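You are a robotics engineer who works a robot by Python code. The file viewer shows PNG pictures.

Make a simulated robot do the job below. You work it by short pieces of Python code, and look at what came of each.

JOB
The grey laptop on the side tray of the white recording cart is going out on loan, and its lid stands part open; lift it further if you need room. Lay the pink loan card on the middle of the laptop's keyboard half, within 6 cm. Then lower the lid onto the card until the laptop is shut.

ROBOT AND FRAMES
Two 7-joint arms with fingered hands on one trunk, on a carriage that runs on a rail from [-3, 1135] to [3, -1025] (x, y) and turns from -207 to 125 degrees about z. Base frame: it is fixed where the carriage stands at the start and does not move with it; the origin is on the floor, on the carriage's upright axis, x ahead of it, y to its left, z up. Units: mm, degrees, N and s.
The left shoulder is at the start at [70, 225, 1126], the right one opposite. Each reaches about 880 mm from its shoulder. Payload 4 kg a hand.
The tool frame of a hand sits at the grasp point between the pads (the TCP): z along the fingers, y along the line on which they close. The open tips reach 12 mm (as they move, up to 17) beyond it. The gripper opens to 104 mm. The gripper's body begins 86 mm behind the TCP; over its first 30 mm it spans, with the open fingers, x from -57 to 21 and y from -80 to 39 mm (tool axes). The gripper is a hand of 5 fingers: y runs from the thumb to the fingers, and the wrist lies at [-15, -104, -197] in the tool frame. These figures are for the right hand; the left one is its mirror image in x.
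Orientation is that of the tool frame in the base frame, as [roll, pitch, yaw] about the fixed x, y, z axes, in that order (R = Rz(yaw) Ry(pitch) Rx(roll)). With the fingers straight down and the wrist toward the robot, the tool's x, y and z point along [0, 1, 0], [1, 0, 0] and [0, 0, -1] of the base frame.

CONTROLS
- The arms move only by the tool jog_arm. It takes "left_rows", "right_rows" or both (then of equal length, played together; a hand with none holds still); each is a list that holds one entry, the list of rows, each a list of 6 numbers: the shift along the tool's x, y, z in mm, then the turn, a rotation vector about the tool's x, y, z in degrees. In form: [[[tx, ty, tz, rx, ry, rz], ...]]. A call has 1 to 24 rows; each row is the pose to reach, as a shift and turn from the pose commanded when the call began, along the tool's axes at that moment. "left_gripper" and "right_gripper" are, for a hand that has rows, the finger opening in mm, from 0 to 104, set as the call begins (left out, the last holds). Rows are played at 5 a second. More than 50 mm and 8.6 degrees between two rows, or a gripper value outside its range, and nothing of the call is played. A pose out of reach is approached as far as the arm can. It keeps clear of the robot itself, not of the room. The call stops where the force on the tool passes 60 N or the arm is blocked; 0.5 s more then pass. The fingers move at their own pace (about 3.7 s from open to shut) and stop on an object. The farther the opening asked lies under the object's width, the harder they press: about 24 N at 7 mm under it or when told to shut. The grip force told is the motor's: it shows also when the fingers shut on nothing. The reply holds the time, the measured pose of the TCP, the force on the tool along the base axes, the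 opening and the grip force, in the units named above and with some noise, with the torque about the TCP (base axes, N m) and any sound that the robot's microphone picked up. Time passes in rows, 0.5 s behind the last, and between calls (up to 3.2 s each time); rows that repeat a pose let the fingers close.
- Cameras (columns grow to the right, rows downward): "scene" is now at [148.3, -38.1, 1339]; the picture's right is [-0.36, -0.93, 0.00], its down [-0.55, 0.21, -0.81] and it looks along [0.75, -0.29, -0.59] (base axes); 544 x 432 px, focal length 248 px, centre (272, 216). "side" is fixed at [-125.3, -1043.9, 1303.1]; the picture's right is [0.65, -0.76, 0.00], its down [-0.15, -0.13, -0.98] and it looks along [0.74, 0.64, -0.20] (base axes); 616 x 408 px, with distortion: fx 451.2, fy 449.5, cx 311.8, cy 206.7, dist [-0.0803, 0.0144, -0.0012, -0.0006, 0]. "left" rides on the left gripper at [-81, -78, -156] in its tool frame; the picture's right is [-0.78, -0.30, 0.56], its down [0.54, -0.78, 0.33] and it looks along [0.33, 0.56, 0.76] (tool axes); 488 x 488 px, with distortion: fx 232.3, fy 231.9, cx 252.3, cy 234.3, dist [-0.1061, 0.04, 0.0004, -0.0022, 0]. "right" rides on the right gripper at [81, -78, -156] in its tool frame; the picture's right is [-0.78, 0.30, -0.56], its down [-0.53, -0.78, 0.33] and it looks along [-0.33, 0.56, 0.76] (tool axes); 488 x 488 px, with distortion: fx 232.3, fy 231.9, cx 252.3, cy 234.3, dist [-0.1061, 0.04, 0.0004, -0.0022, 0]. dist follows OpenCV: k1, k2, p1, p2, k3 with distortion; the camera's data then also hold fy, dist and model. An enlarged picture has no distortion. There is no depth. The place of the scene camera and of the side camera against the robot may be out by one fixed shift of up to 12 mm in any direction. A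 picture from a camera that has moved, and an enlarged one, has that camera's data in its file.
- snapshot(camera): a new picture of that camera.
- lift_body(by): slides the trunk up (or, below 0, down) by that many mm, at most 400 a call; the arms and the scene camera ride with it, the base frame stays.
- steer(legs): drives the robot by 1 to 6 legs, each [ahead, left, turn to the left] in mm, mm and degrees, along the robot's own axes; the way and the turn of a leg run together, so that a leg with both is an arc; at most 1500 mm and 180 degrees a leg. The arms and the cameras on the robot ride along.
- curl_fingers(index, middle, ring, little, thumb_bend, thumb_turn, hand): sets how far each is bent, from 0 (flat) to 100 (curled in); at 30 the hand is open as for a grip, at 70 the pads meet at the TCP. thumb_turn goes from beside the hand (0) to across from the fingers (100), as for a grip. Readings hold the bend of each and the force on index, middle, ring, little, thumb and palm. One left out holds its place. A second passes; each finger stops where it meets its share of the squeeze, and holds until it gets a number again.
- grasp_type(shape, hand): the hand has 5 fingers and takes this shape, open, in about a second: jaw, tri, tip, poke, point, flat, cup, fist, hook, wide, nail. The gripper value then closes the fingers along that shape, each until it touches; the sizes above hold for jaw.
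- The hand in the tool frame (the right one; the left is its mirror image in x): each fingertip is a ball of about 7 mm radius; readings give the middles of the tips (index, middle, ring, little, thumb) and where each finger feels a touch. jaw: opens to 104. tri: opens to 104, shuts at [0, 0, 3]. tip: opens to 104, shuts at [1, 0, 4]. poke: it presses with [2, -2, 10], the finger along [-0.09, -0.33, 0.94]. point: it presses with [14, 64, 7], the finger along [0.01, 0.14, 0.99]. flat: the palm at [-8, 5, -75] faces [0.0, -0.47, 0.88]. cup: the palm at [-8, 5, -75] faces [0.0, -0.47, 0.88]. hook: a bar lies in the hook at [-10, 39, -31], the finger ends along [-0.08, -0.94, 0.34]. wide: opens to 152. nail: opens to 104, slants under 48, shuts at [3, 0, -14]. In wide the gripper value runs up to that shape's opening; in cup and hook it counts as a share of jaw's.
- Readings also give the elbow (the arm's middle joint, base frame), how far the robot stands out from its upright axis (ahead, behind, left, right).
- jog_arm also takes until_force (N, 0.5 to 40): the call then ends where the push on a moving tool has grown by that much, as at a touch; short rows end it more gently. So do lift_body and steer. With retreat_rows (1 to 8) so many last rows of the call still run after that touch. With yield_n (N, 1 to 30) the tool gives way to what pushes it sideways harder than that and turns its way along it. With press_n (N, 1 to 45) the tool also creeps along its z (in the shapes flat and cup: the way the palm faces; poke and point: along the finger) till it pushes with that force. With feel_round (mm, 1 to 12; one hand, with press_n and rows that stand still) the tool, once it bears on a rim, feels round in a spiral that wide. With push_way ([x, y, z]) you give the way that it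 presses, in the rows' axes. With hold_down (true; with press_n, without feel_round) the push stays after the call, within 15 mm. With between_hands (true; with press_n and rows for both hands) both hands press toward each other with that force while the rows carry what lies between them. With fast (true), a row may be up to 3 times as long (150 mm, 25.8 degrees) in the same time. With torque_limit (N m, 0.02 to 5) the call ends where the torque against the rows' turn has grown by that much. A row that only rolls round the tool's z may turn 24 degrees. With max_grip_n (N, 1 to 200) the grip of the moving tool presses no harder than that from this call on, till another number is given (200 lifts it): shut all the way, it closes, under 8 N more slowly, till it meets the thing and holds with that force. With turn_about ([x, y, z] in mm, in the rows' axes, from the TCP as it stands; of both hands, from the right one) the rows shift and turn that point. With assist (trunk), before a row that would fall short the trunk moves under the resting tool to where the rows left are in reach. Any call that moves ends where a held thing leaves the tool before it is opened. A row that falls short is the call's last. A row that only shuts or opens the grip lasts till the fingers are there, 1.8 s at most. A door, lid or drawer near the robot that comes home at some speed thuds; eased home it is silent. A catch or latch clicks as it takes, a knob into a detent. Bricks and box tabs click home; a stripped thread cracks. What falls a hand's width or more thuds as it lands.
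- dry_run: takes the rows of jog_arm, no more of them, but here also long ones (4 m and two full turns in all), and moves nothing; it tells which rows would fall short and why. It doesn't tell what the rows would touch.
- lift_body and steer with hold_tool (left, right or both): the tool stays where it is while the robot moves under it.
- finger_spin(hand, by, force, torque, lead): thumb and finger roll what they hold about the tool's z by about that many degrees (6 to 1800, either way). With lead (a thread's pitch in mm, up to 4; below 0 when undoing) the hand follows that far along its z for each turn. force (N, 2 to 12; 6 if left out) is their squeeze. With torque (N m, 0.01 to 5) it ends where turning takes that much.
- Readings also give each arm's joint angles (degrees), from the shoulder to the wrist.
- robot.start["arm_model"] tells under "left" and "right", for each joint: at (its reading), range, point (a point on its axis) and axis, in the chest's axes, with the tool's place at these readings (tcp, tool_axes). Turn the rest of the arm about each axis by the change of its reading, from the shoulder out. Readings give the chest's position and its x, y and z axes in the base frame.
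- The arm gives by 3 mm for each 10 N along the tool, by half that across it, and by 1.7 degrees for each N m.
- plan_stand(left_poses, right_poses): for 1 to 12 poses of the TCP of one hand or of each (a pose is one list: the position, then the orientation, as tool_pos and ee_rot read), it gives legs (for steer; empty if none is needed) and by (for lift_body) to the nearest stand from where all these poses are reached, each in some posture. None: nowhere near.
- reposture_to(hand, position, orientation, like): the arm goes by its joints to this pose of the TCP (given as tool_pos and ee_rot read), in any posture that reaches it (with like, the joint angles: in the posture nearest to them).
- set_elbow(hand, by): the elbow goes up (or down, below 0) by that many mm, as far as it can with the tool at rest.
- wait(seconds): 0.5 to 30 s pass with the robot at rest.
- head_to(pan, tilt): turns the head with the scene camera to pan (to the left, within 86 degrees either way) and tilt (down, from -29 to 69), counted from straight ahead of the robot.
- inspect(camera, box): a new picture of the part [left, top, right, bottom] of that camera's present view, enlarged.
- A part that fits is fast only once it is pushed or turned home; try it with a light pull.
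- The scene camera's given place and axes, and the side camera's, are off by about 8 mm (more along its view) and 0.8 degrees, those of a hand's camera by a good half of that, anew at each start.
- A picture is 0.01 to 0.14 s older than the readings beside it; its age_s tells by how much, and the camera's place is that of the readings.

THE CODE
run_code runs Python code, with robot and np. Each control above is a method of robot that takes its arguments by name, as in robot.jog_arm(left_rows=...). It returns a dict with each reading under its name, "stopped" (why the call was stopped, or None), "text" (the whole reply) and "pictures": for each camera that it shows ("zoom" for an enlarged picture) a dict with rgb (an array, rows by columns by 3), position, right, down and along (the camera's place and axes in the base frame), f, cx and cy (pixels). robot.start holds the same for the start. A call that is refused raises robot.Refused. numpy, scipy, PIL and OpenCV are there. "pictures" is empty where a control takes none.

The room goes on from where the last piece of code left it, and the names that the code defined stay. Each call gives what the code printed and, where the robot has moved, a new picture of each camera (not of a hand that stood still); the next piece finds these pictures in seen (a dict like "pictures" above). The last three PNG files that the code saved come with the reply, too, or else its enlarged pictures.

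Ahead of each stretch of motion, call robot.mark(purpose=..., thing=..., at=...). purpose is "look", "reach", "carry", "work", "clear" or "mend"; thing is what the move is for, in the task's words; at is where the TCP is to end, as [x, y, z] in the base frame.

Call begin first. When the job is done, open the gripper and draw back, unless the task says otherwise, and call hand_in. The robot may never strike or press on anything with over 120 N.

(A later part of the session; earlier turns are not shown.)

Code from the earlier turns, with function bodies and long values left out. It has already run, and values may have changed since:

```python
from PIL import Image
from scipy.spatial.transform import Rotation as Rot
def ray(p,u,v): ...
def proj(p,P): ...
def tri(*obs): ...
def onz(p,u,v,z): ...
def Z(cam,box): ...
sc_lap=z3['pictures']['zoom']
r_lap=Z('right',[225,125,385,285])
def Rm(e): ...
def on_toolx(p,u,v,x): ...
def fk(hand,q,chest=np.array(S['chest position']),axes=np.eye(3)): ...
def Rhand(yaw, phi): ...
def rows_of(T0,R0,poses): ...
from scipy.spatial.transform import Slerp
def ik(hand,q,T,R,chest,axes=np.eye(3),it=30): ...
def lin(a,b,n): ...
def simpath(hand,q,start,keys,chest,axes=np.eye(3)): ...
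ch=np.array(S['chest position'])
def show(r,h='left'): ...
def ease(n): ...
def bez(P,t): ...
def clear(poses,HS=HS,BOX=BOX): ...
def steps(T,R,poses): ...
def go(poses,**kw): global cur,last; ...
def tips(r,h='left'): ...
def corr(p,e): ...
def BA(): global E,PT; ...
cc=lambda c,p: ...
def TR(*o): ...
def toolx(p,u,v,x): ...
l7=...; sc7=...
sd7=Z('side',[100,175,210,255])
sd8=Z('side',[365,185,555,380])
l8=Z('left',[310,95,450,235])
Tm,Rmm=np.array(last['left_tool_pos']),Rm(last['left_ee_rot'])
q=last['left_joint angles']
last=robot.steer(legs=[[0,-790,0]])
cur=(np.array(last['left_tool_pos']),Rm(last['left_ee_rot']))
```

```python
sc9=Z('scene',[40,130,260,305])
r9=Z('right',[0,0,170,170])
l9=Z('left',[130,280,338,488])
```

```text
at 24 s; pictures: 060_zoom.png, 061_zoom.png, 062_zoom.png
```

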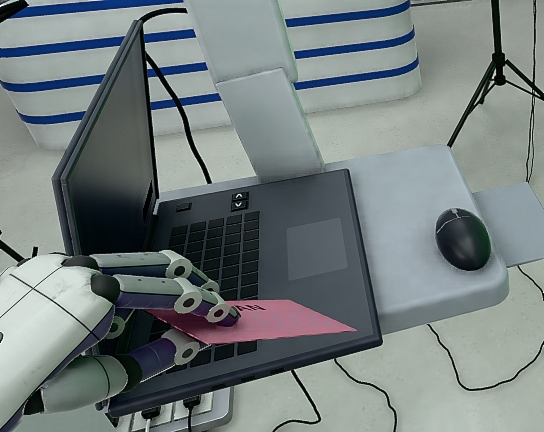

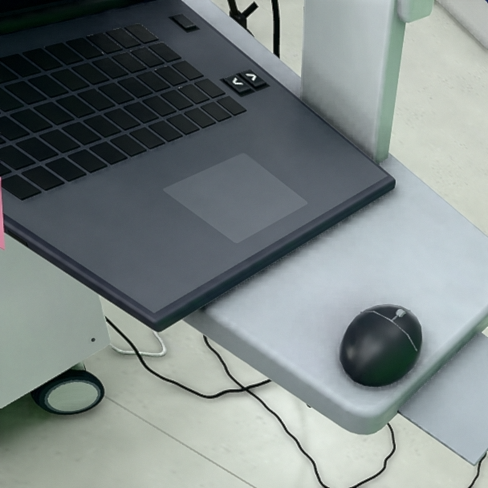

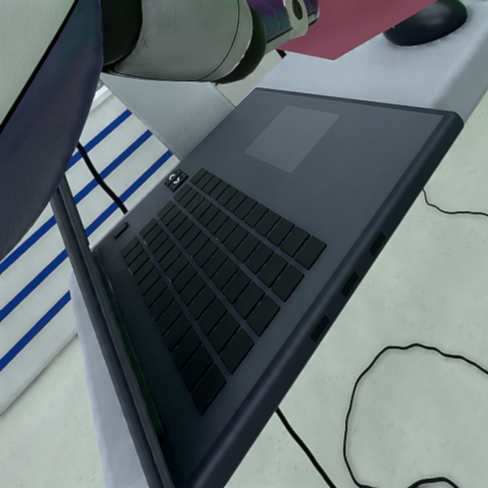

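```python
print('front near',TR(('scene',sc9,380,337),('right',r9,158,319),('left',l9,456,113)))
print('front far',TR(('scene',sc9,348,170),('right',r9,394,179),('left',l9,256,88)))
print('pad c1',TR(('scene',sc9,347,268),('right',r9,237,244),('left',l9,340,115)),TR(('scene',sc9,347,268),('right',r9,237,244),('left',l9,340,115),('side',sd8,388,315)))
print('pad c2',TR(('scene',sc9,289,280),('right',r9,164,189),('left',l9,294,175)))
print('pad c3',TR(('scene',sc9,286.5,228),('right',r9,243,153),('left',l9,244,152)))
print('pad c4',TR(('scene',sc9,340,218),('right',r9,308,203),('left',l9,288,105)))
zz=881
print('back near',onz(cc('scene',sc9),104,407,zz),'back far',onz(cc('scene',sc9),158,202,zz))
print('lid top near (back)',TR(('scene',sc9,52,179),('left',l8,281,64),('side',sd8,185,78),('scene',sc_lap,404,145)))
print('lid top near (screen side)',TR(('scene',sc9,63,178),('side',sd8,192,78),('scene',sc_lap,409,147)))
print('lid top far',TR(('scene',sc9,135,19),('left',l8,22,263),('side',sd8,326,27),('right',r_lap,334,69)))
print('buttons',onz(cc('scene',sc9),240,210,zz),onz(cc('scene',sc9),184,212,zz))
```

```text
front near (array([ 595.5, -813.1,  885.8]), array([0.6, 0.8, 0.3]))
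front far (array([ 925.7, -809.8,  886.3]), array([2.5, 0.9, 1.9]))
pad c1 (array([ 711.4, -792.5,  887.2]), array([1.4, 1.2, 1.6])) (array([ 713.5, -793.8,  885.1]), array([2.5, 1.5, 2.6, 4.4]))
pad c2 (array([ 712.2, -731.5,  886.1]), array([0.6, 0.5, 1.1]))
pad c3 (array([ 807.8, -730.7,  888.9]), array([0.5, 1. , 0.8]))
pad c4 (array([ 808.7, -792.1,  888.6]), array([1.3, 0.7, 1.2]))
back near [ 601.9 -576.   881. ] back far [ 935.  -574.9  881. ]
lid top near (back) (array([ 594.5, -636.8, 1112.9]), array([1.2, 3.6, 2.5, 2.8]))
lid top near (screen side) (array([ 597.3, -642.5, 1110.3]), array([1.8, 2.8, 1.8]))
lid top far (array([ 930.9, -635.3, 1114. ]), array([1.6, 3.4, 3.5, 2.5]))
buttons [ 879.5 -673.8  881. ] [ 899.3 -608.4  881. ]
at 24 s; pictures: none, as the robot has not moved
```

```python
HS2=[([-9,7,4],8),([10,7,4],8),([-10,18,-8],11),([10,18,-8],11),([-10,28,-32],12),([10,31,-32],12),([-10,30,-72],15),([12,33,-72],15),([30,30,-76],15),([45,24,-82],14),([0,-5,3],9),([0,-17,-19],11),([0,-30,-50],14),([0,-32,-85],22),([18,-10,-100],42),([15,-50,-130],43),([15,-104,-197],55),([-81,-78,-156],32),([27,19,-40],11),([42,15,-48],11)]
def lidclear(poses,ang=75,HS=HS2):
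    H=np.array([0,-581,887.]);a=np.radians(ang);u=np.array([0,-np.cos(a),np.sin(a)]);n=np.array([0,np.sin(a),np.cos(a)])
    best=(1e9,)
    for i,(T,R) in enumerate(poses):
        for j,(c,rad) in enumerate(HS):
            p=np.array(T)+R@np.array(c,float);l=np.array([p[0],(p-H)@u,(p-H)@n])
            d=np.linalg.norm(np.maximum(0,np.maximum(np.array([594,0,-1])-l,l-np.array([930,235,7]))))-rad
            if d<best[0]:best=(round(d,1),i,j)
    return best
BOX2={'mon':([572,-398,1140],[660,192,1520]),'top':([455,-340,862],[800,139,926]),'base':([594,-815,860],[930,-578,888]),'mon2':([900,-1250,1185],[1100,-450,1700])}
T,R=cur
Rp=Rhand(2,46);Tp=np.array([826,-704,886.5])-Rp@np.array([-2.6,5,99]);print(Tp)
path=[]
for t in ease(20):
    s=min(1,t/.72);s=1-(1-s)**1.5
    path.append((bez([T,[600,-730,1040],[Tp[0],-708,1020],Tp],t),Rhand(-50+52*s,52-6*s)))
lc=lidclear(path);cl=clear(path,HS2,BOX2);print(lc,cl,steps(*cur,path))
print('card low end',[np.round(T_+R_@np.array([-2.6,5,99.])) for T_,R_ in path[8::2]])
d=robot.dry_run(left_rows=[rows_of(*cur,path)]);print(d['text'])
```

```text
[ 751.3 -704.   951.7]
(np.float64(11.0), 7, 9) {'mon': (np.float64(205.9), 0, 16), 'top': (np.float64(217.5), 0, 16), 'base': (np.float64(49.0), 19, 10), 'mon2': (np.float64(214.4), 14, 7)} [np.float64(25.17519133175309), np.float64(5.7988386305786985)]
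card low end [array([ 713., -737.,  965.]), array([ 759., -721.,  951.]), array([ 794., -710.,  933.]), array([ 816., -707.,  915.]), array([ 824., -705.,  898.]), array([ 826., -704.,  888.])]
every row is in reach
left fingertips at the last pose, as now bent (base frame): [[760.0, -713.0, 954.0], [759.0, -694.0, 954.0], [701.0, -681.0, 994.0], [696.0, -669.0, 996.0], [750.0, -704.0, 946.0]]
at 24 s; pictures: scene, side
```

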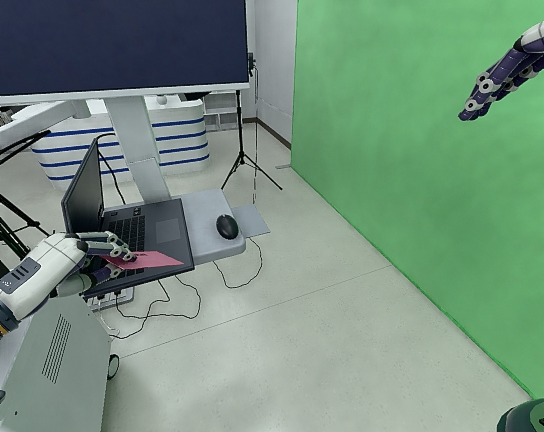

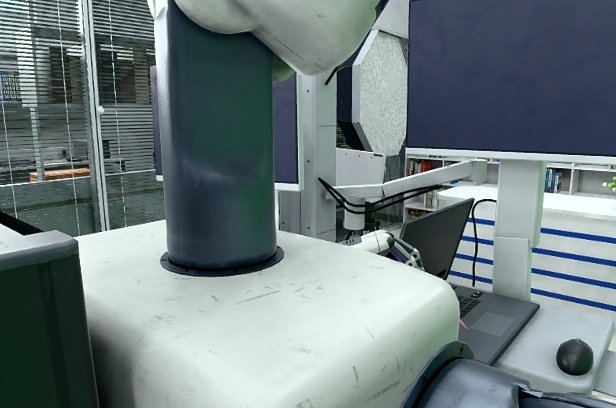

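```python
path=[]
for t in ease(20):
    s=min(1,t/.65);s=1-(1-s)**1.5
    path.append((bez([T,[590,-755,1020],[Tp[0]-5,-722,1000],Tp],t),Rhand(-50+52*s,52-6*s)))
lc=lidclear(path);print(lc,steps(*cur,path))
d=robot.dry_run(left_rows=[rows_of(*cur,path)]);print(d['text'])
if lc[0]>18 and 'would fall short' not in d['text']:
    robot.mark(purpose='carry',thing='pink loan card',at=[float(x) for x in Tp])
    go(path)
    sc10=Z('scene',[60,170,220,300]);r10=Z('right',[0,0,150,150]);l10=Z('left',[170,170,370,370])
```

```text
(np.float64(25.9), 19, 9) [np.float64(25.22356690733748), np.float64(6.237457918810299)]
every row is in reach
left fingertips at the last pose, as now bent (base frame): [[760.0, -713.0, 954.0], [759.0, -694.0, 954.0], [701.0, -681.0, 994.0], [696.0, -669.0, 996.0], [750.0, -704.0, 946.0]]
stopped None t 28.0
  left_tool_pos [749.9, -705.8, 951.3]
  left_ee_rot [134.0, -0.2, 91.9]
  left_ft_force [-0.6, 0.3, 0.7]
  left_ft_torque [0.02, -0.01, 0.0]
  left_opening 0.0
  left_grip_force 12.3
  left_shape tri
  left_bend [70.0, 70.0, 100.0, 100.0, 70.0, 100.0]
  left_finger forces [6.2, 5.8, 0.1, 0.0, 11.8, 0.0]
  left_fingertips [[-7.6, 6.9, 3.3], [10.3, 6.3, 4.0], [24.6, -4.0, -65.1], [37.1, -6.3, -69.8], [0.5, -5.6, 2.7]]
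  left_touch [[-8.3, 2.0, 3.8], [10.2, 1.9, 4.5], None, None, [0.9, 0.2, 2.5]]
  left_joint angles [41.1, 12.1, -35.5, 90.8, -21.0, -52.6, 47.8]
  left_elbow [302.1, -520.2, 881.4]
  robot x, y, heading [2.5, -805.9, 0.4]
  chest position [2.4, -806.1, 1124.5]
at 28 s; pictures: scene, left, side, 067_zoom.png, 068_zoom.png, 069_zoom.png
```

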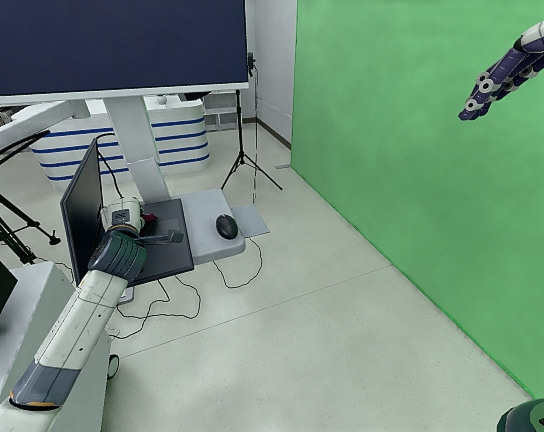

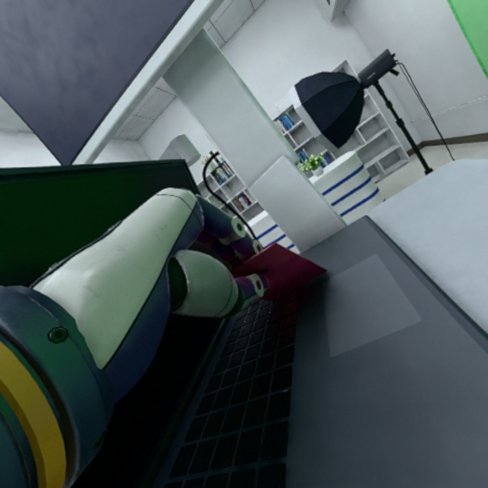

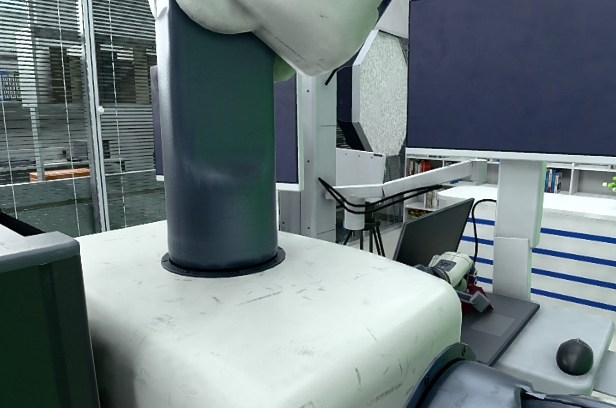

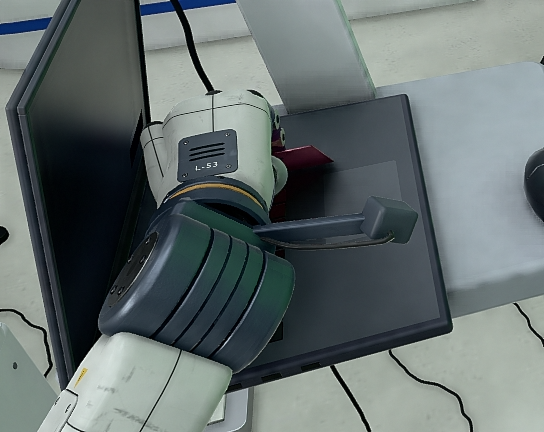

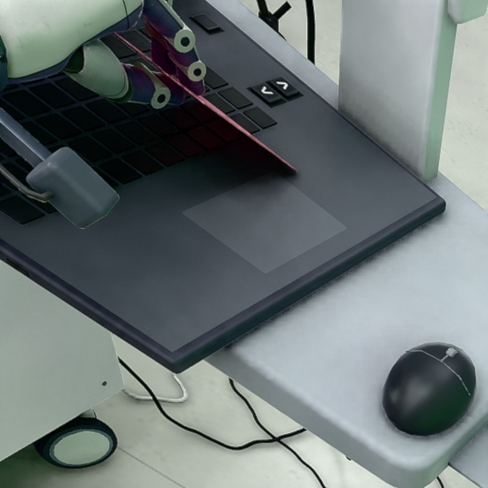

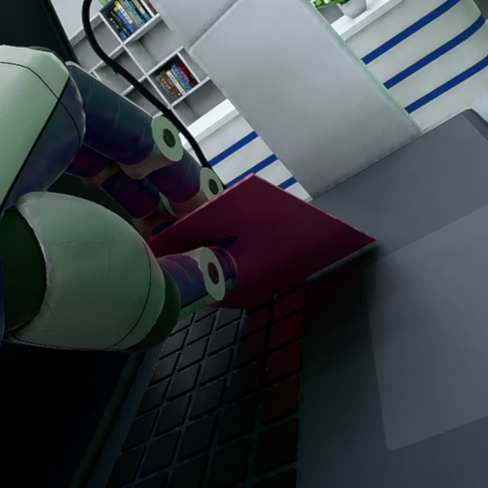

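```python
print('card corner',TR(('scene',sc10,333,161),('right',r10,297,171),('left',l10,376,240)))
print('pad near-left',TR(('right',r10,182,211),('left',l10,388,450)))
print('pad far-right',TR(('right',r10,346,228),('scene',sc10,396,160),('left',seen['left'],377,254)))
print('front far',TR(('scene',sc10,406,95),('right',r10,444,202),('left',l10,470,110)))
```

```text
card corner (array([ 826.6, -738.6,  888.8]), array([0.5, 0.7, 0.5]))
pad near-left (array([ 713.7, -729.6,  885.8]), array([0.7, 0.7]))
pad far-right (array([ 810.3, -791.8,  887.2]), array([0.8, 0.3, 0.4]))
front far (array([ 928. , -809.8,  884.7]), array([1.2, 0.9, 0.4]))
at 28 s; pictures: none, as the robot has not moved
```

```python
T,R=cur
T1=T+np.array([0,0,-4.])
robot.mark(purpose='carry',thing='pink loan card',at=[float(x) for x in T1])
go([(T1,R)])
dv=np.array([-52,-3,26.])
path=[(T1,R)]+[(T1+dv*t,R) for t in ease(8)]
print(lidclear(path))
robot.mark(purpose='clear',thing='pink loan card',at=[float(x) for x in T1+dv])
go(path,left_gripper=16)
sc11=Z('scene',[60,170,220,300]);r11=Z('right',[0,0,150,150])
```

```text
stopped None t 28.5
  left_tool_pos [751.5, -704.2, 948.1]
  left_ee_rot [134.0, -0.2, 91.9]
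  left_ft_force [0.4, -0.1, -0.2]
  left_ft_torque [0.02, -0.04, -0.03]
  left_opening 0.0
  left_grip_force 12.1
  left_shape tri
  left_bend [70.0, 70.0, 100.0, 100.0, 70.0, 100.0]
  left_finger forces [6.3, 5.8, 0.0, 0.0, 11.8, 0.0]
  left_fingertips [[-7.6, 6.9, 3.3], [10.3, 6.3, 4.0], [24.6, -4.0, -65.1], [37.1, -6.3, -69.8], [0.5, -5.6, 2.7]]
  left_touch [[-8.3, 2.1, 4.0], [10.5, 1.9, 5.7], None, None, [0.1, -1.0, 1.8]]
  left_joint angles [40.7, 12.0, -35.5, 90.6, -21.5, -52.2, 48.1]
  left_elbow [301.9, -520.3, 881.1]
  robot x, y, heading [2.5, -805.9, 0.4]
  chest position [2.3, -806.1, 1124.5]
(np.float64(23.1), 8, 9)
stopped None t 31.4
  left_tool_pos [699.4, -706.5, 973.1]
  left_ee_rot [134.0, -0.2, 92.0]
  left_ft_force [0.1, -0.2, -0.8]
  left_ft_torque [0.01, 0.05, -0.02]
  left_opening 17.2
  left_grip_force 0.1
  left_shape tri
  left_bend [64.0, 63.0, 95.0, 96.0, 64.0, 100.0]
  left_finger forces [0.0, 0.0, 0.1, 0.0, 0.0, 0.0]
  left_fingertips [[-8.4, 15.5, 4.1], [8.8, 16.0, 4.1], [25.0, -7.2, -54.9], [36.4, -7.3, -61.2], [0.5, -15.9, 2.7]]
  left_joint angles [37.9, 14.3, -36.1, 103.5, -19.9, -61.4, 45.6]
  left_elbow [288.6, -506.4, 873.7]
  robot x, y, heading [2.5, -805.9, 0.4]
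  chest position [2.5, -806.1, 1124.9]
at 31 s; pictures: scene, left, side, 073_zoom.png, 074_zoom.png
```

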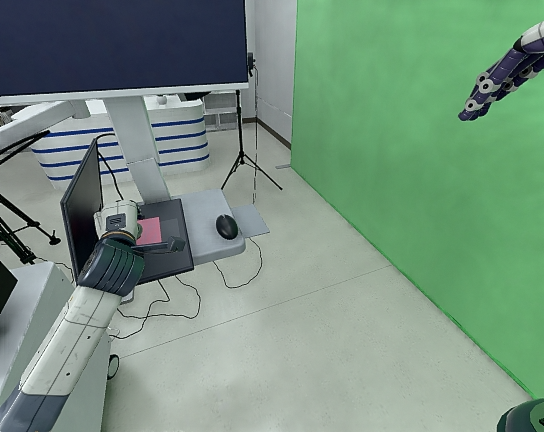

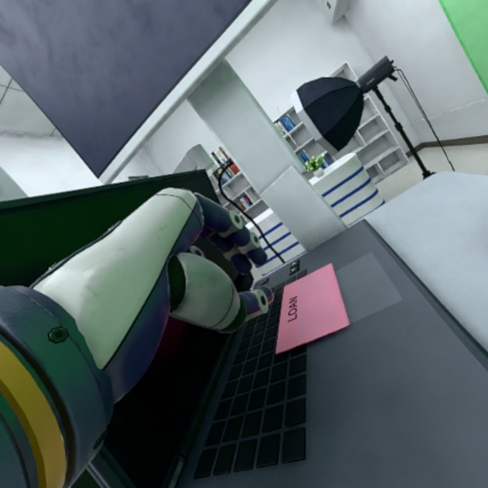

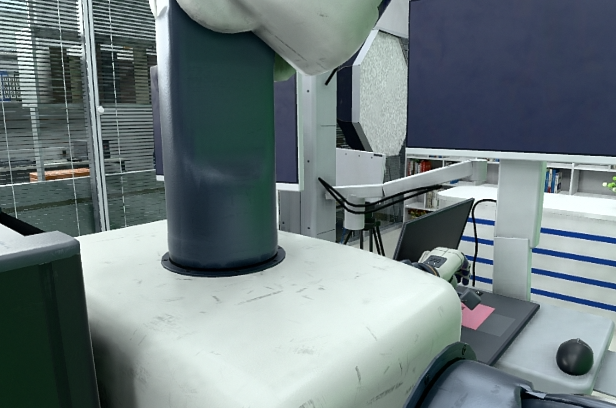

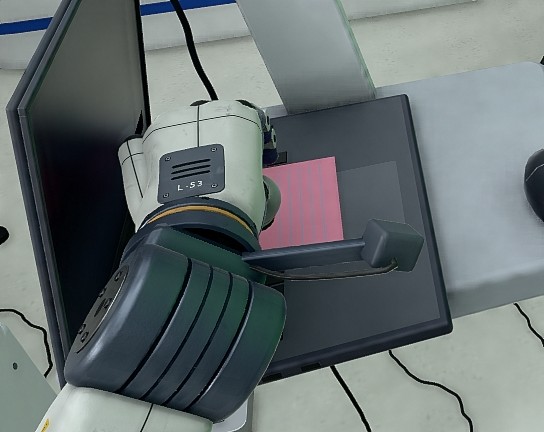

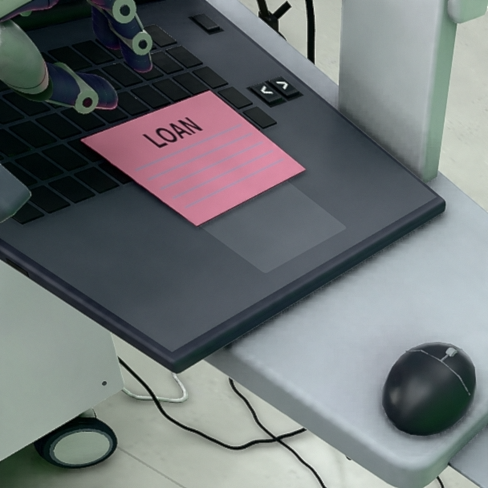

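```python
cr=cc('right',r11)
cs=np.array([onz(cr,*p,888) for p in [(81,139),(211,91),(305,169),(197,225)]]);print(cs,'centre',cs.mean(0))
Hh=np.array([0,-580,889.])
def Rlid(ang):
    s=ang/75.
    return Rot.from_euler('x',-25*s,degrees=True).as_matrix()@Rhand(-20,32+13*s)
TIP=[(np.array([-8.5,7,4.]),7),(np.array([9.5,7,4.]),7),(np.array([0,-7,3.]),7.5)]
def lidpose(ang,off=0,rho=207,x=740):
    a=np.radians(ang);u=np.array([0,-np.cos(a),np.sin(a)]);n=np.array([0,np.sin(a),np.cos(a)])
    R=Rlid(min(75,max(0,ang)));sup=max(-n@(R@c)+rad for c,rad in TIP)
    return Hh+np.array([x,0,0])+u*rho+n*(6+sup+off),R
print(Rlid(75))
T,R=cur
Tg,Rg=lidpose(75,off=14);print(Tg)
sl=Slerp([0,1],Rot.from_matrix([R,Rg]))
path=[(bez([T,[690,-770,1060],[705,-760,1240],[735,-570,1215],Tg],t),sl(np.clip((t-.3)/.6,0,1)).as_matrix()) for t in ease(18)]
print([lidclear([p])[0] for p in path]);print(clear(path,HS2,BOX2),steps(*cur,path))
arc=[lidpose(a) for a in (75,60,45,30,15,0)]
for a,p in zip((75,60,45,30,15,0),arc):print(a,p[0],lidclear([p],a,[h for i,h in enumerate(HS2) if i not in(0,1,10)]))
print(robot.dry_run(left_rows=[rows_of(*cur,path+arc)])['text'])
q=simpath('left',last['left_joint angles'],cur,path[5::4]+arc,np.array(last['chest position']))
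```

```text
[[ 710.4 -663.8  888. ]
 [ 839.2 -659.6  888. ]
 [ 836.6 -738.5  888. ]
 [ 710.  -743.5  888. ]] centre [ 774.  -701.4  888. ]
[[ 0.3  0.7  0.7]
 [ 0.9  0.1 -0.5]
 [-0.4  0.7 -0.5]]
[ 740.  -600.9 1097.7]
[np.float64(24.4), np.float64(27.7), np.float64(31.3), np.float64(33.3), np.float64(36.7), np.float64(43.4), np.float64(51.0), np.float64(53.3), np.float64(58.4), np.float64(59.4), np.float64(54.0), np.float64(45.8), np.float64(37.7), np.float64(30.7), np.float64(26.0), np.float64(19.8), np.float64(15.2), np.float64(13.1)]
{'mon': (np.float64(42.7), 15, 16), 'top': (np.float64(193.4), 17, 16), 'base': (np.float64(74.1), 0, 10), 'mon2': (np.float64(145.5), 13, 3)} [np.float64(31.65615544473352), np.float64(4.575734597392255)]
75 [ 740.  -614.5 1094.1] (np.float64(6.0), 0, 0)
60 [ 740.  -667.5 1077.5] (np.float64(8.4), 0, 0)
45 [ 740.  -713.1 1048.7] (np.float64(10.4), 0, 8)
30 [ 740.  -749.6 1009.2] (np.float64(11.0), 0, 8)
15 [ 740.  -774.9  961.5] (np.float64(11.2), 0, 8)
0 [ 740.  -787.   908.8] (np.float64(10.9), 0, 8)
every row is in reach
left fingertips at the last pose, as now bent (base frame): [[752.0, -799.0, 913.0], [758.0, -784.0, 914.0], [716.0, -752.0, 952.0], [715.0, -740.0, 957.0], [729.0, -783.0, 898.0]]
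[ 698.7 -737.7 1082. ] q [ 50.8   8.4 -35.  104.  -13.9 -74.4  38.5] e 0.0 elbow [ 344.9 -542.6  924.2] wrist [ 483.8 -730.2 1143.9]
[ 716.2 -678.9 1176.8] q [ 58.1  15.2 -21.2 102.1  12.4 -67.4  32.1] e 0.0 elbow [ 362.3 -498.7  966.2] wrist [ 505.5 -621.6 1225.3]
[ 735.4 -603.3 1147.3] q [ 50.3  25.2 -11.3  95.1  41.3 -48.2  21.1] e 0.0 elbow [ 323.2 -439.9  942.7] wrist [ 538.4 -500.4 1172.5]
[ 740.  -600.9 1097.7] q [ 44.4  25.6 -11.1  93.9  44.6 -41.3  17.1] e 0.2 elbow [ 302.1 -437.7  918.3] wrist [ 544.6 -494.3 1120.3]
[ 740.  -614.5 1094.1] q [ 44.1  24.  -11.6  94.4  42.  -41.4  18.2] e 0.0 elbow [ 303.8 -446.8  914.2] wrist [ 544.7 -507.8 1116.7]
[ 740.  -667.5 1077.5] q [ 45.8  19.5 -16.4  95.   33.6 -46.   20.1] e 0.2 elbow [ 317.1 -473.1  914.1] wrist [ 547.5 -560.9 1118.9]
[ 740.  -713.1 1048.7] q [ 46.5  15.5 -21.1  94.   26.7 -48.9  20.5] e 0.2 elbow [ 324.3 -497.3  911.5] wrist [ 551.  -609.3 1108.6]
[ 740.  -749.6 1009.2] q [ 46.1  12.1 -25.6  91.6  20.8 -50.4  20.2] e 0.2 elbow [ 326.  -518.   906.5] wrist [ 554.8 -651.2 1087.3]
[ 740.  -774.9  961.5] q [ 45.2   9.7 -29.6  88.2  15.9 -50.7  19.4] e 0.2 elbow [ 323.6 -533.9  899.8] wrist [ 559.  -684.3 1057. ]
[ 740.  -787.   908.8] q [ 43.9   8.1 -33.   84.   12.  -49.9  18.4] e 0.1 elbow [ 318.9 -543.9  892.8] wrist [ 563.6 -706.8 1020.7]
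at 31 s; pictures: scene, side
```

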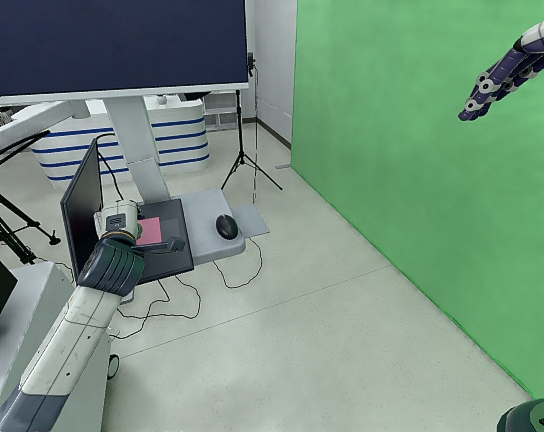

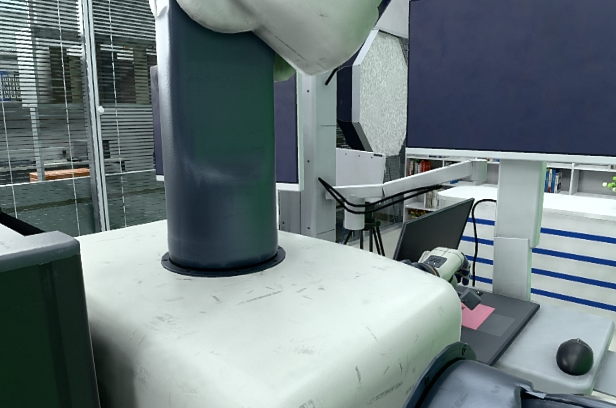

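```python
robot.mark(purpose='reach',thing='laptop lid',at=[float(x) for x in Tg])
go(path,left_gripper=0)
sc12=Z('scene',[20,100,240,305]);sd12=Z('side',[340,150,560,380])
```

```text
stopped None t 35.5
  left_tool_pos [739.1, -602.0, 1097.4]
  left_ee_rot [125.9, 23.1, 68.2]
  left_ft_force [-0.5, -0.8, -0.9]
  left_ft_torque [-0.02, 0.0, 0.0]
  left_opening 0.0
  left_grip_force 3.3
  left_shape tri
  left_bend [70.0, 71.0, 98.0, 100.0, 70.0, 100.0]
  left_finger forces [0.0, 0.0, 0.0, 0.0, 0.0, 0.1]
  left_fingertips [[-8.4, 5.2, 3.8], [9.3, 4.2, 4.1], [24.9, -5.9, -60.6], [36.6, -6.7, -66.9], [-0.1, -4.4, 2.9]]
  left_joint angles [46.0, 30.2, -17.4, 93.8, 44.1, -37.3, 23.2]
  left_elbow [297.2, -411.1, 936.3]
  robot x, y, heading [2.5, -805.9, 0.4]
  chest position [2.5, -806.1, 1124.9]
at 36 s; pictures: scene, left, side, 079_zoom.png, 080_zoom.png
```

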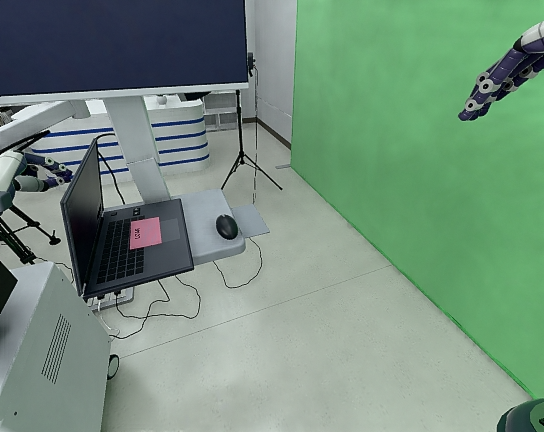

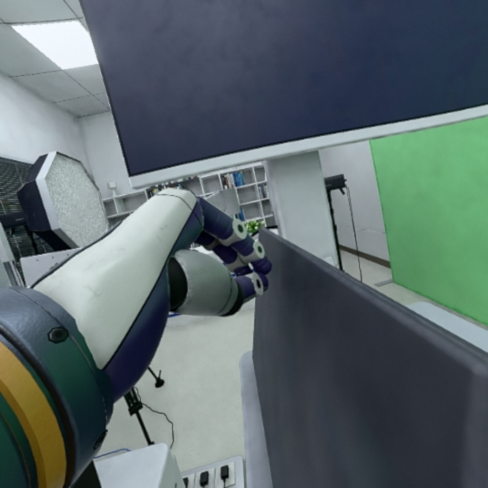

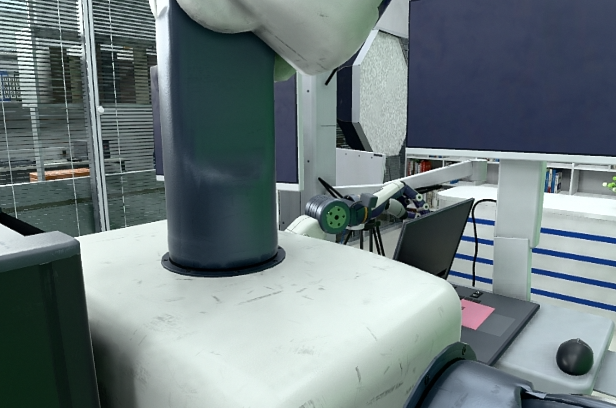

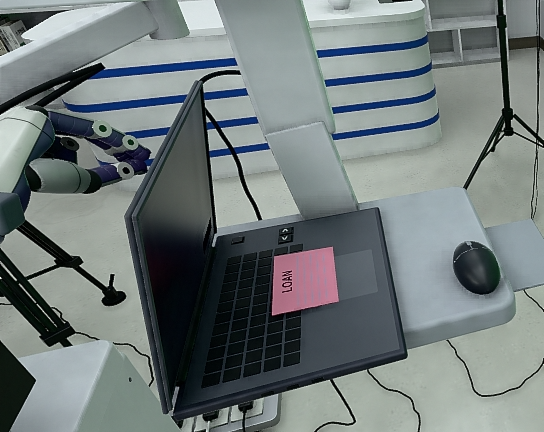

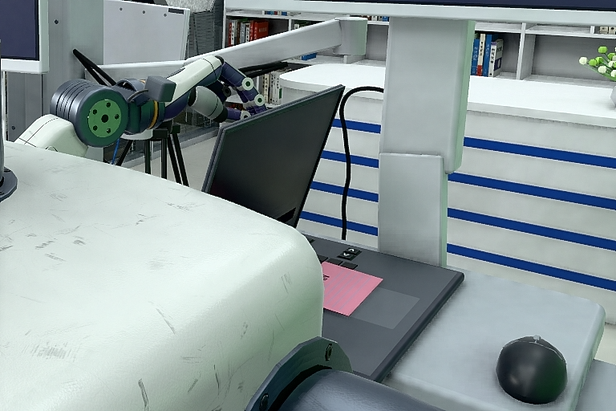

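```python
TIP=[(np.array([-8.4,5.2,3.8]),6.5),(np.array([9.3,4.2,4.1]),6.5),(np.array([0,-4.4,2.9]),7)]
path=[lidpose(75+3.5-(12.5*t),rho=205) for t in np.arange(1,9)/8]
robot.mark(purpose='work',thing='laptop lid',at=[float(x) for x in lidpose(0,rho=205)[0]])
go(path,until_force=12)
sc13=Z('scene',[20,100,240,305])
```

```text
stopped None t 37.9
  left_tool_pos [740.2, -646.6, 1084.3]
  left_ee_rot [128.7, 20.4, 68.7]
  left_ft_force [-0.6, 1.4, 0.6]
  left_ft_torque [0.0, 0.02, 0.02]
  left_opening 0.0
  left_grip_force 3.2
  left_shape tri
  left_bend [71.0, 71.0, 98.0, 100.0, 70.0, 100.0]
  left_finger forces [2.6, 0.0, 0.0, 0.0, 0.1, 0.0]
  left_fingertips [[-8.4, 5.2, 3.8], [9.3, 4.2, 4.1], [24.9, -5.9, -60.6], [36.6, -6.7, -66.9], [-0.5, -5.3, 2.7]]
  left_touch [[-10.4, 3.0, 7.8], None, None, None, None]
  left_joint angles [46.8, 25.5, -20.0, 94.8, 36.4, -40.9, 25.4]
  left_elbow [309.8, -439.8, 927.8]
  robot x, y, heading [2.5, -805.9, 0.4]
  chest position [2.5, -806.0, 1124.9]
at 38 s; pictures: scene, left, side, 083_zoom.png
```

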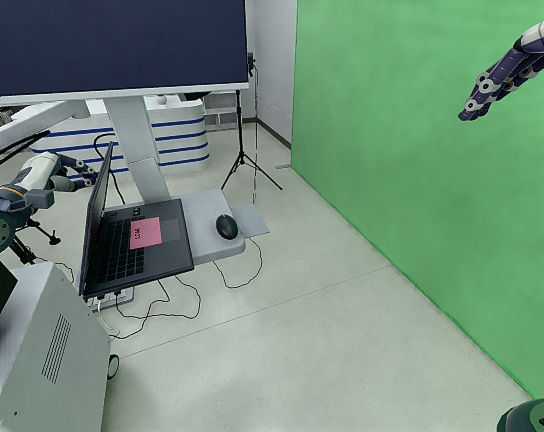

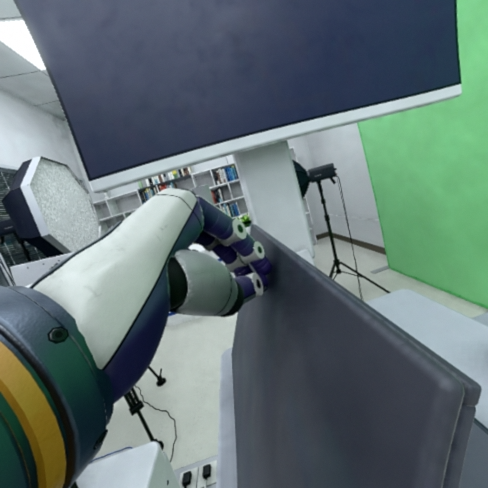

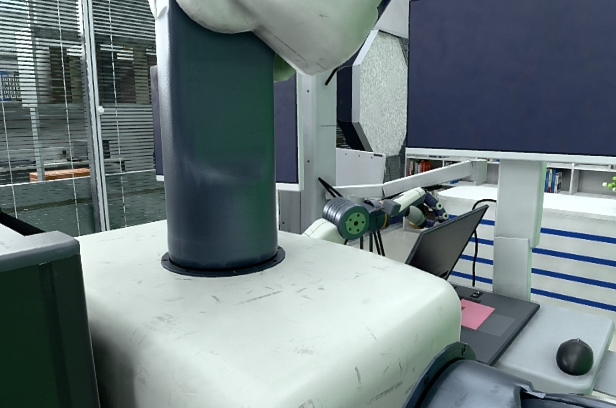

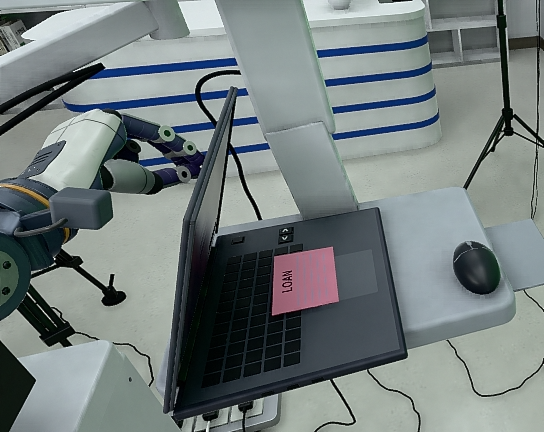

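```python
path=[lidpose(66-59*t,rho=205) for t in ease(22)]
print(steps(*cur,path))
robot.mark(purpose='work',thing='laptop lid',at=[float(x) for x in path[-1][0]])
go(path)
sc14=Z('scene',[50,170,230,315]);r14=Z('right',[0,0,150,150]);sd14=Z('side',[430,240,570,380])
```

```text
[np.float64(14.313343307383352), np.float64(1.7051931719871767)]
stopped None t 42.7
  left_tool_pos [741.6, -781.5, 931.4]
  left_ee_rot [145.8, 2.4, 70.2]
  left_ft_force [0.2, -0.1, 1.0]
  left_ft_torque [0.02, 0.01, -0.01]
  left_opening 0.0
  left_grip_force 3.0
  left_shape tri
  left_bend [70.0, 71.0, 99.0, 100.0, 70.0, 100.0]
  left_finger forces [0.1, 0.0, 0.0, 0.0, 0.0, 0.1]
  left_fingertips [[-8.0, 5.9, 4.4], [9.3, 4.2, 4.1], [24.9, -5.9, -60.6], [35.4, -7.0, -65.7], [-0.5, -4.9, 2.2]]
  left_joint angles [46.3, 11.3, -35.9, 85.5, 13.9, -48.9, 23.9]
  left_elbow [325.6, -527.5, 902.7]
  robot x, y, heading [2.5, -805.9, 0.4]
  chest position [2.4, -806.1, 1124.9]
at 43 s; pictures: scene, left, side, 086_zoom.png, 087_zoom.png, 088_zoom.png
```

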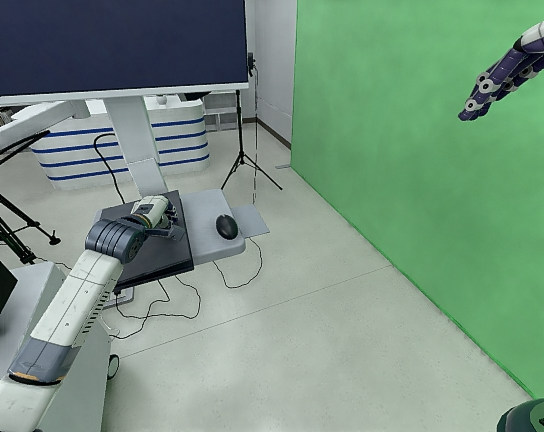

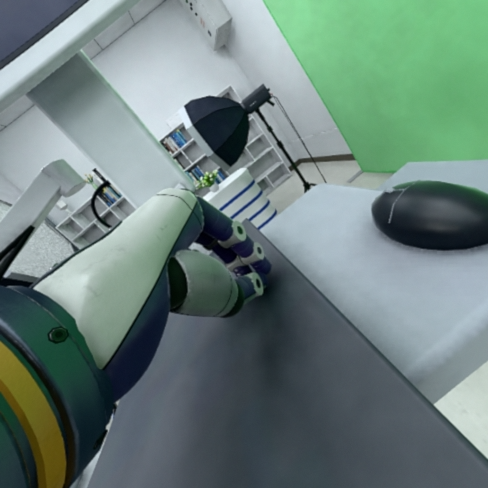

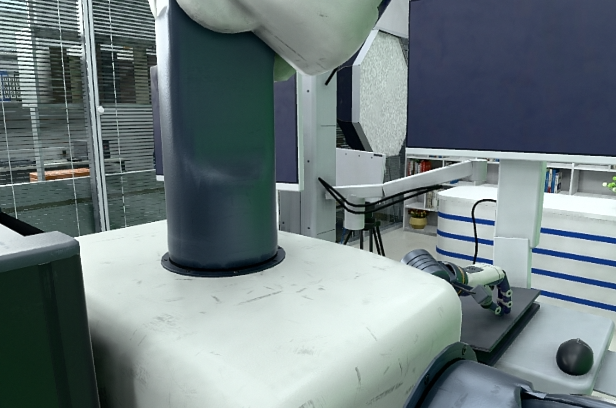

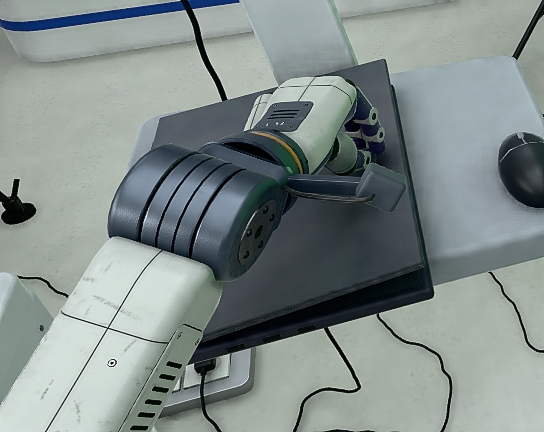

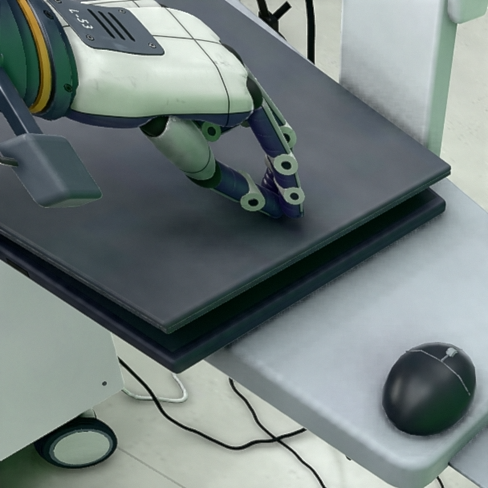

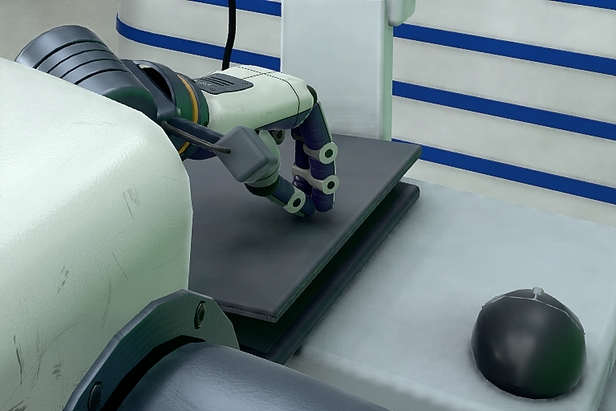

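```python
path=[lidpose(a,rho=205) for a in [6,5,4,3,2.3,1.7,1.2,.7,.2,-.3,-.8,-1.3,-1.8,-2.3,-2.8]]
robot.mark(purpose='work',thing='laptop lid',at=[float(x) for x in lidpose(0,rho=205)[0]])
go(path,until_force=8)
print(last['text'][-500:]);print(tips(last))
sc15=Z('scene',[100,235,210,305]);r15=Z('right',[0,0,150,150]);sd15=Z('side',[450,280,560,380])
```

```text
stopped stopped in row 15 (left hand): the force on the tool changed by as much as was asked; the commanded pose now lies on the row's line, as far along as the tool got t 46.3
  left_tool_pos [740.0, -786.4, 907.7]
  left_ee_rot [147.7, -0.2, 70.3]
  left_ft_force [-0.2, 0.5, 3.1]
  left_ft_torque [0.0, 0.03, -0.01]
  left_opening 0.0
  left_grip_force 7.8
  left_shape tri
  left_bend [70.0, 71.0, 99.0, 100.0, 72.0, 100.0]
  left_finger forces [0.0, 0.0, 0.1, 0.1, 0.1, 0.0]
  left_fingertips [[-9.1, 6.8, 4.0], [9.4, 3.1, 4.1], [24.9, -5.9, -60.6], [36.8, -7.1, -66.8], [-1.7, 0.3, 0.5]]
  left_joint angles [47.8, 12.9, -41.6, 83.4, 12.7, -47.8, 27.6]
  left_elbow [330.9, -515.6, 913.5]
  robot x, y, heading [2.5, -805.9, 0.4]
  chest position [1.2, -805.5, 1124.6]
joints allow a turn about the tool's z of: [120.0, -70.0]
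trunk travel left (down, up): [-620.0, 320.0]
robot x, y, heading: [2.5, -805.9, 0.4]
stands out: [768.0, 228.0, 2160.0, 589.0]
chest position: [1.2, -805.5, 1124.6]
chest axes: [[1.0, 0.0037, 0.0007], [-0.0037, 1.0, 0.0001], [-0.0007, -0.0001, 1.0]]
head pan, tilt: [-21.2, 36.4]
stopped in row 15 (left hand): the force on the tool changed by as much as was asked; the commanded pose now lies on the row's line, as far along as the tool got
[[ 744.4 -797.6  907.9]
 [ 747.7 -779.2  905.9]
 [ 713.2 -750.5  955.9]
 [ 713.1 -737.9  960.5]
 [ 739.9 -788.2  907.4]]
at 46 s; pictures: scene, left, side, 091_zoom.png, 092_zoom.png, 093_zoom.png
```

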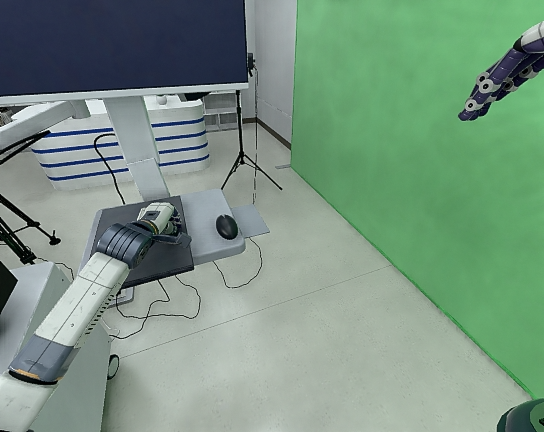

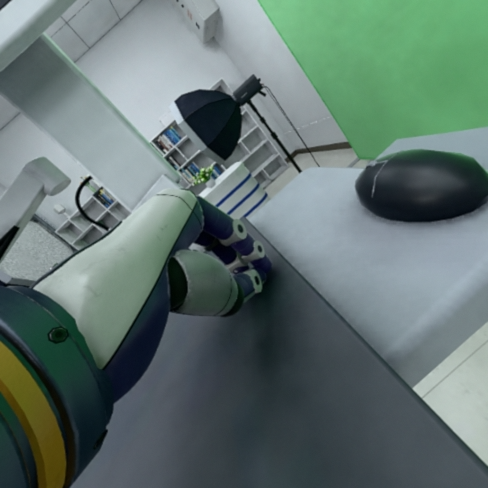

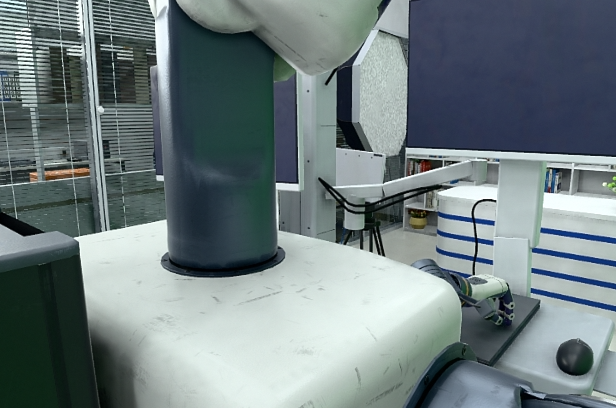

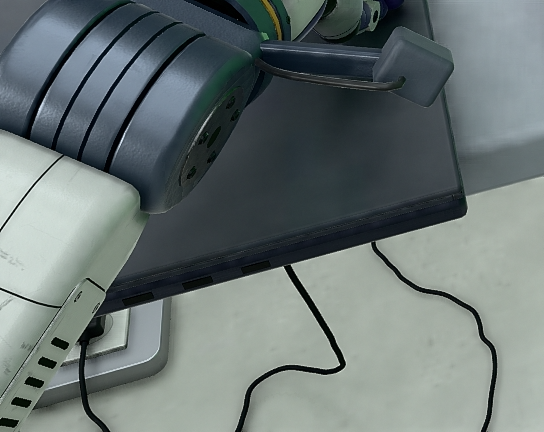

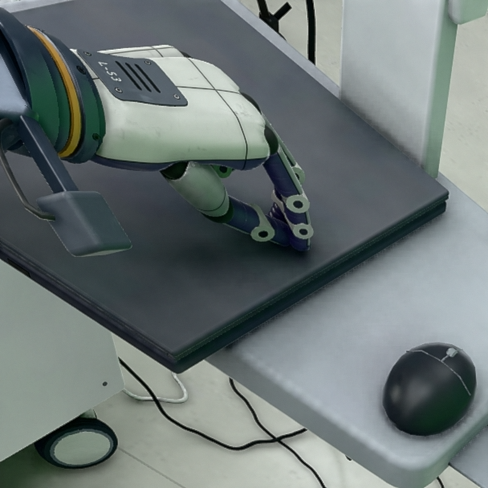

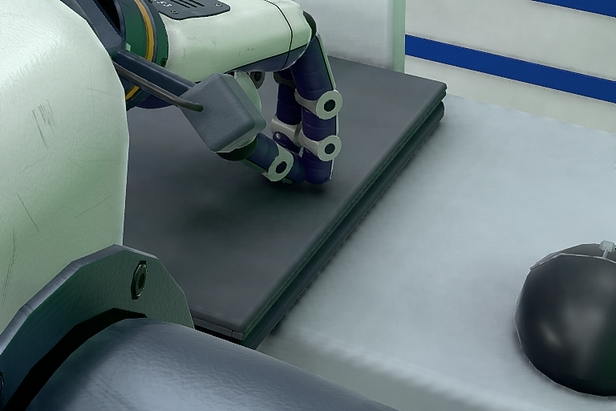

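```python
def bright(p,name,g=.5):
    im=(255*(p['rgb']/255.)**g).astype(np.uint8);Image.fromarray(im).resize((im.shape[1]*2,im.shape[0]*2),Image.BICUBIC).save(name)
r16=Z('right',[0,50,82,132]);sd16=Z('side',[455,290,558,375]);sc16=Z('scene',[112,235,203,307])
bright(r16,'a.png');bright(sd16,'b.png');bright(sc16,'c.png')
```

```text
at 46 s; pictures: a.png, b.png, c.png
```

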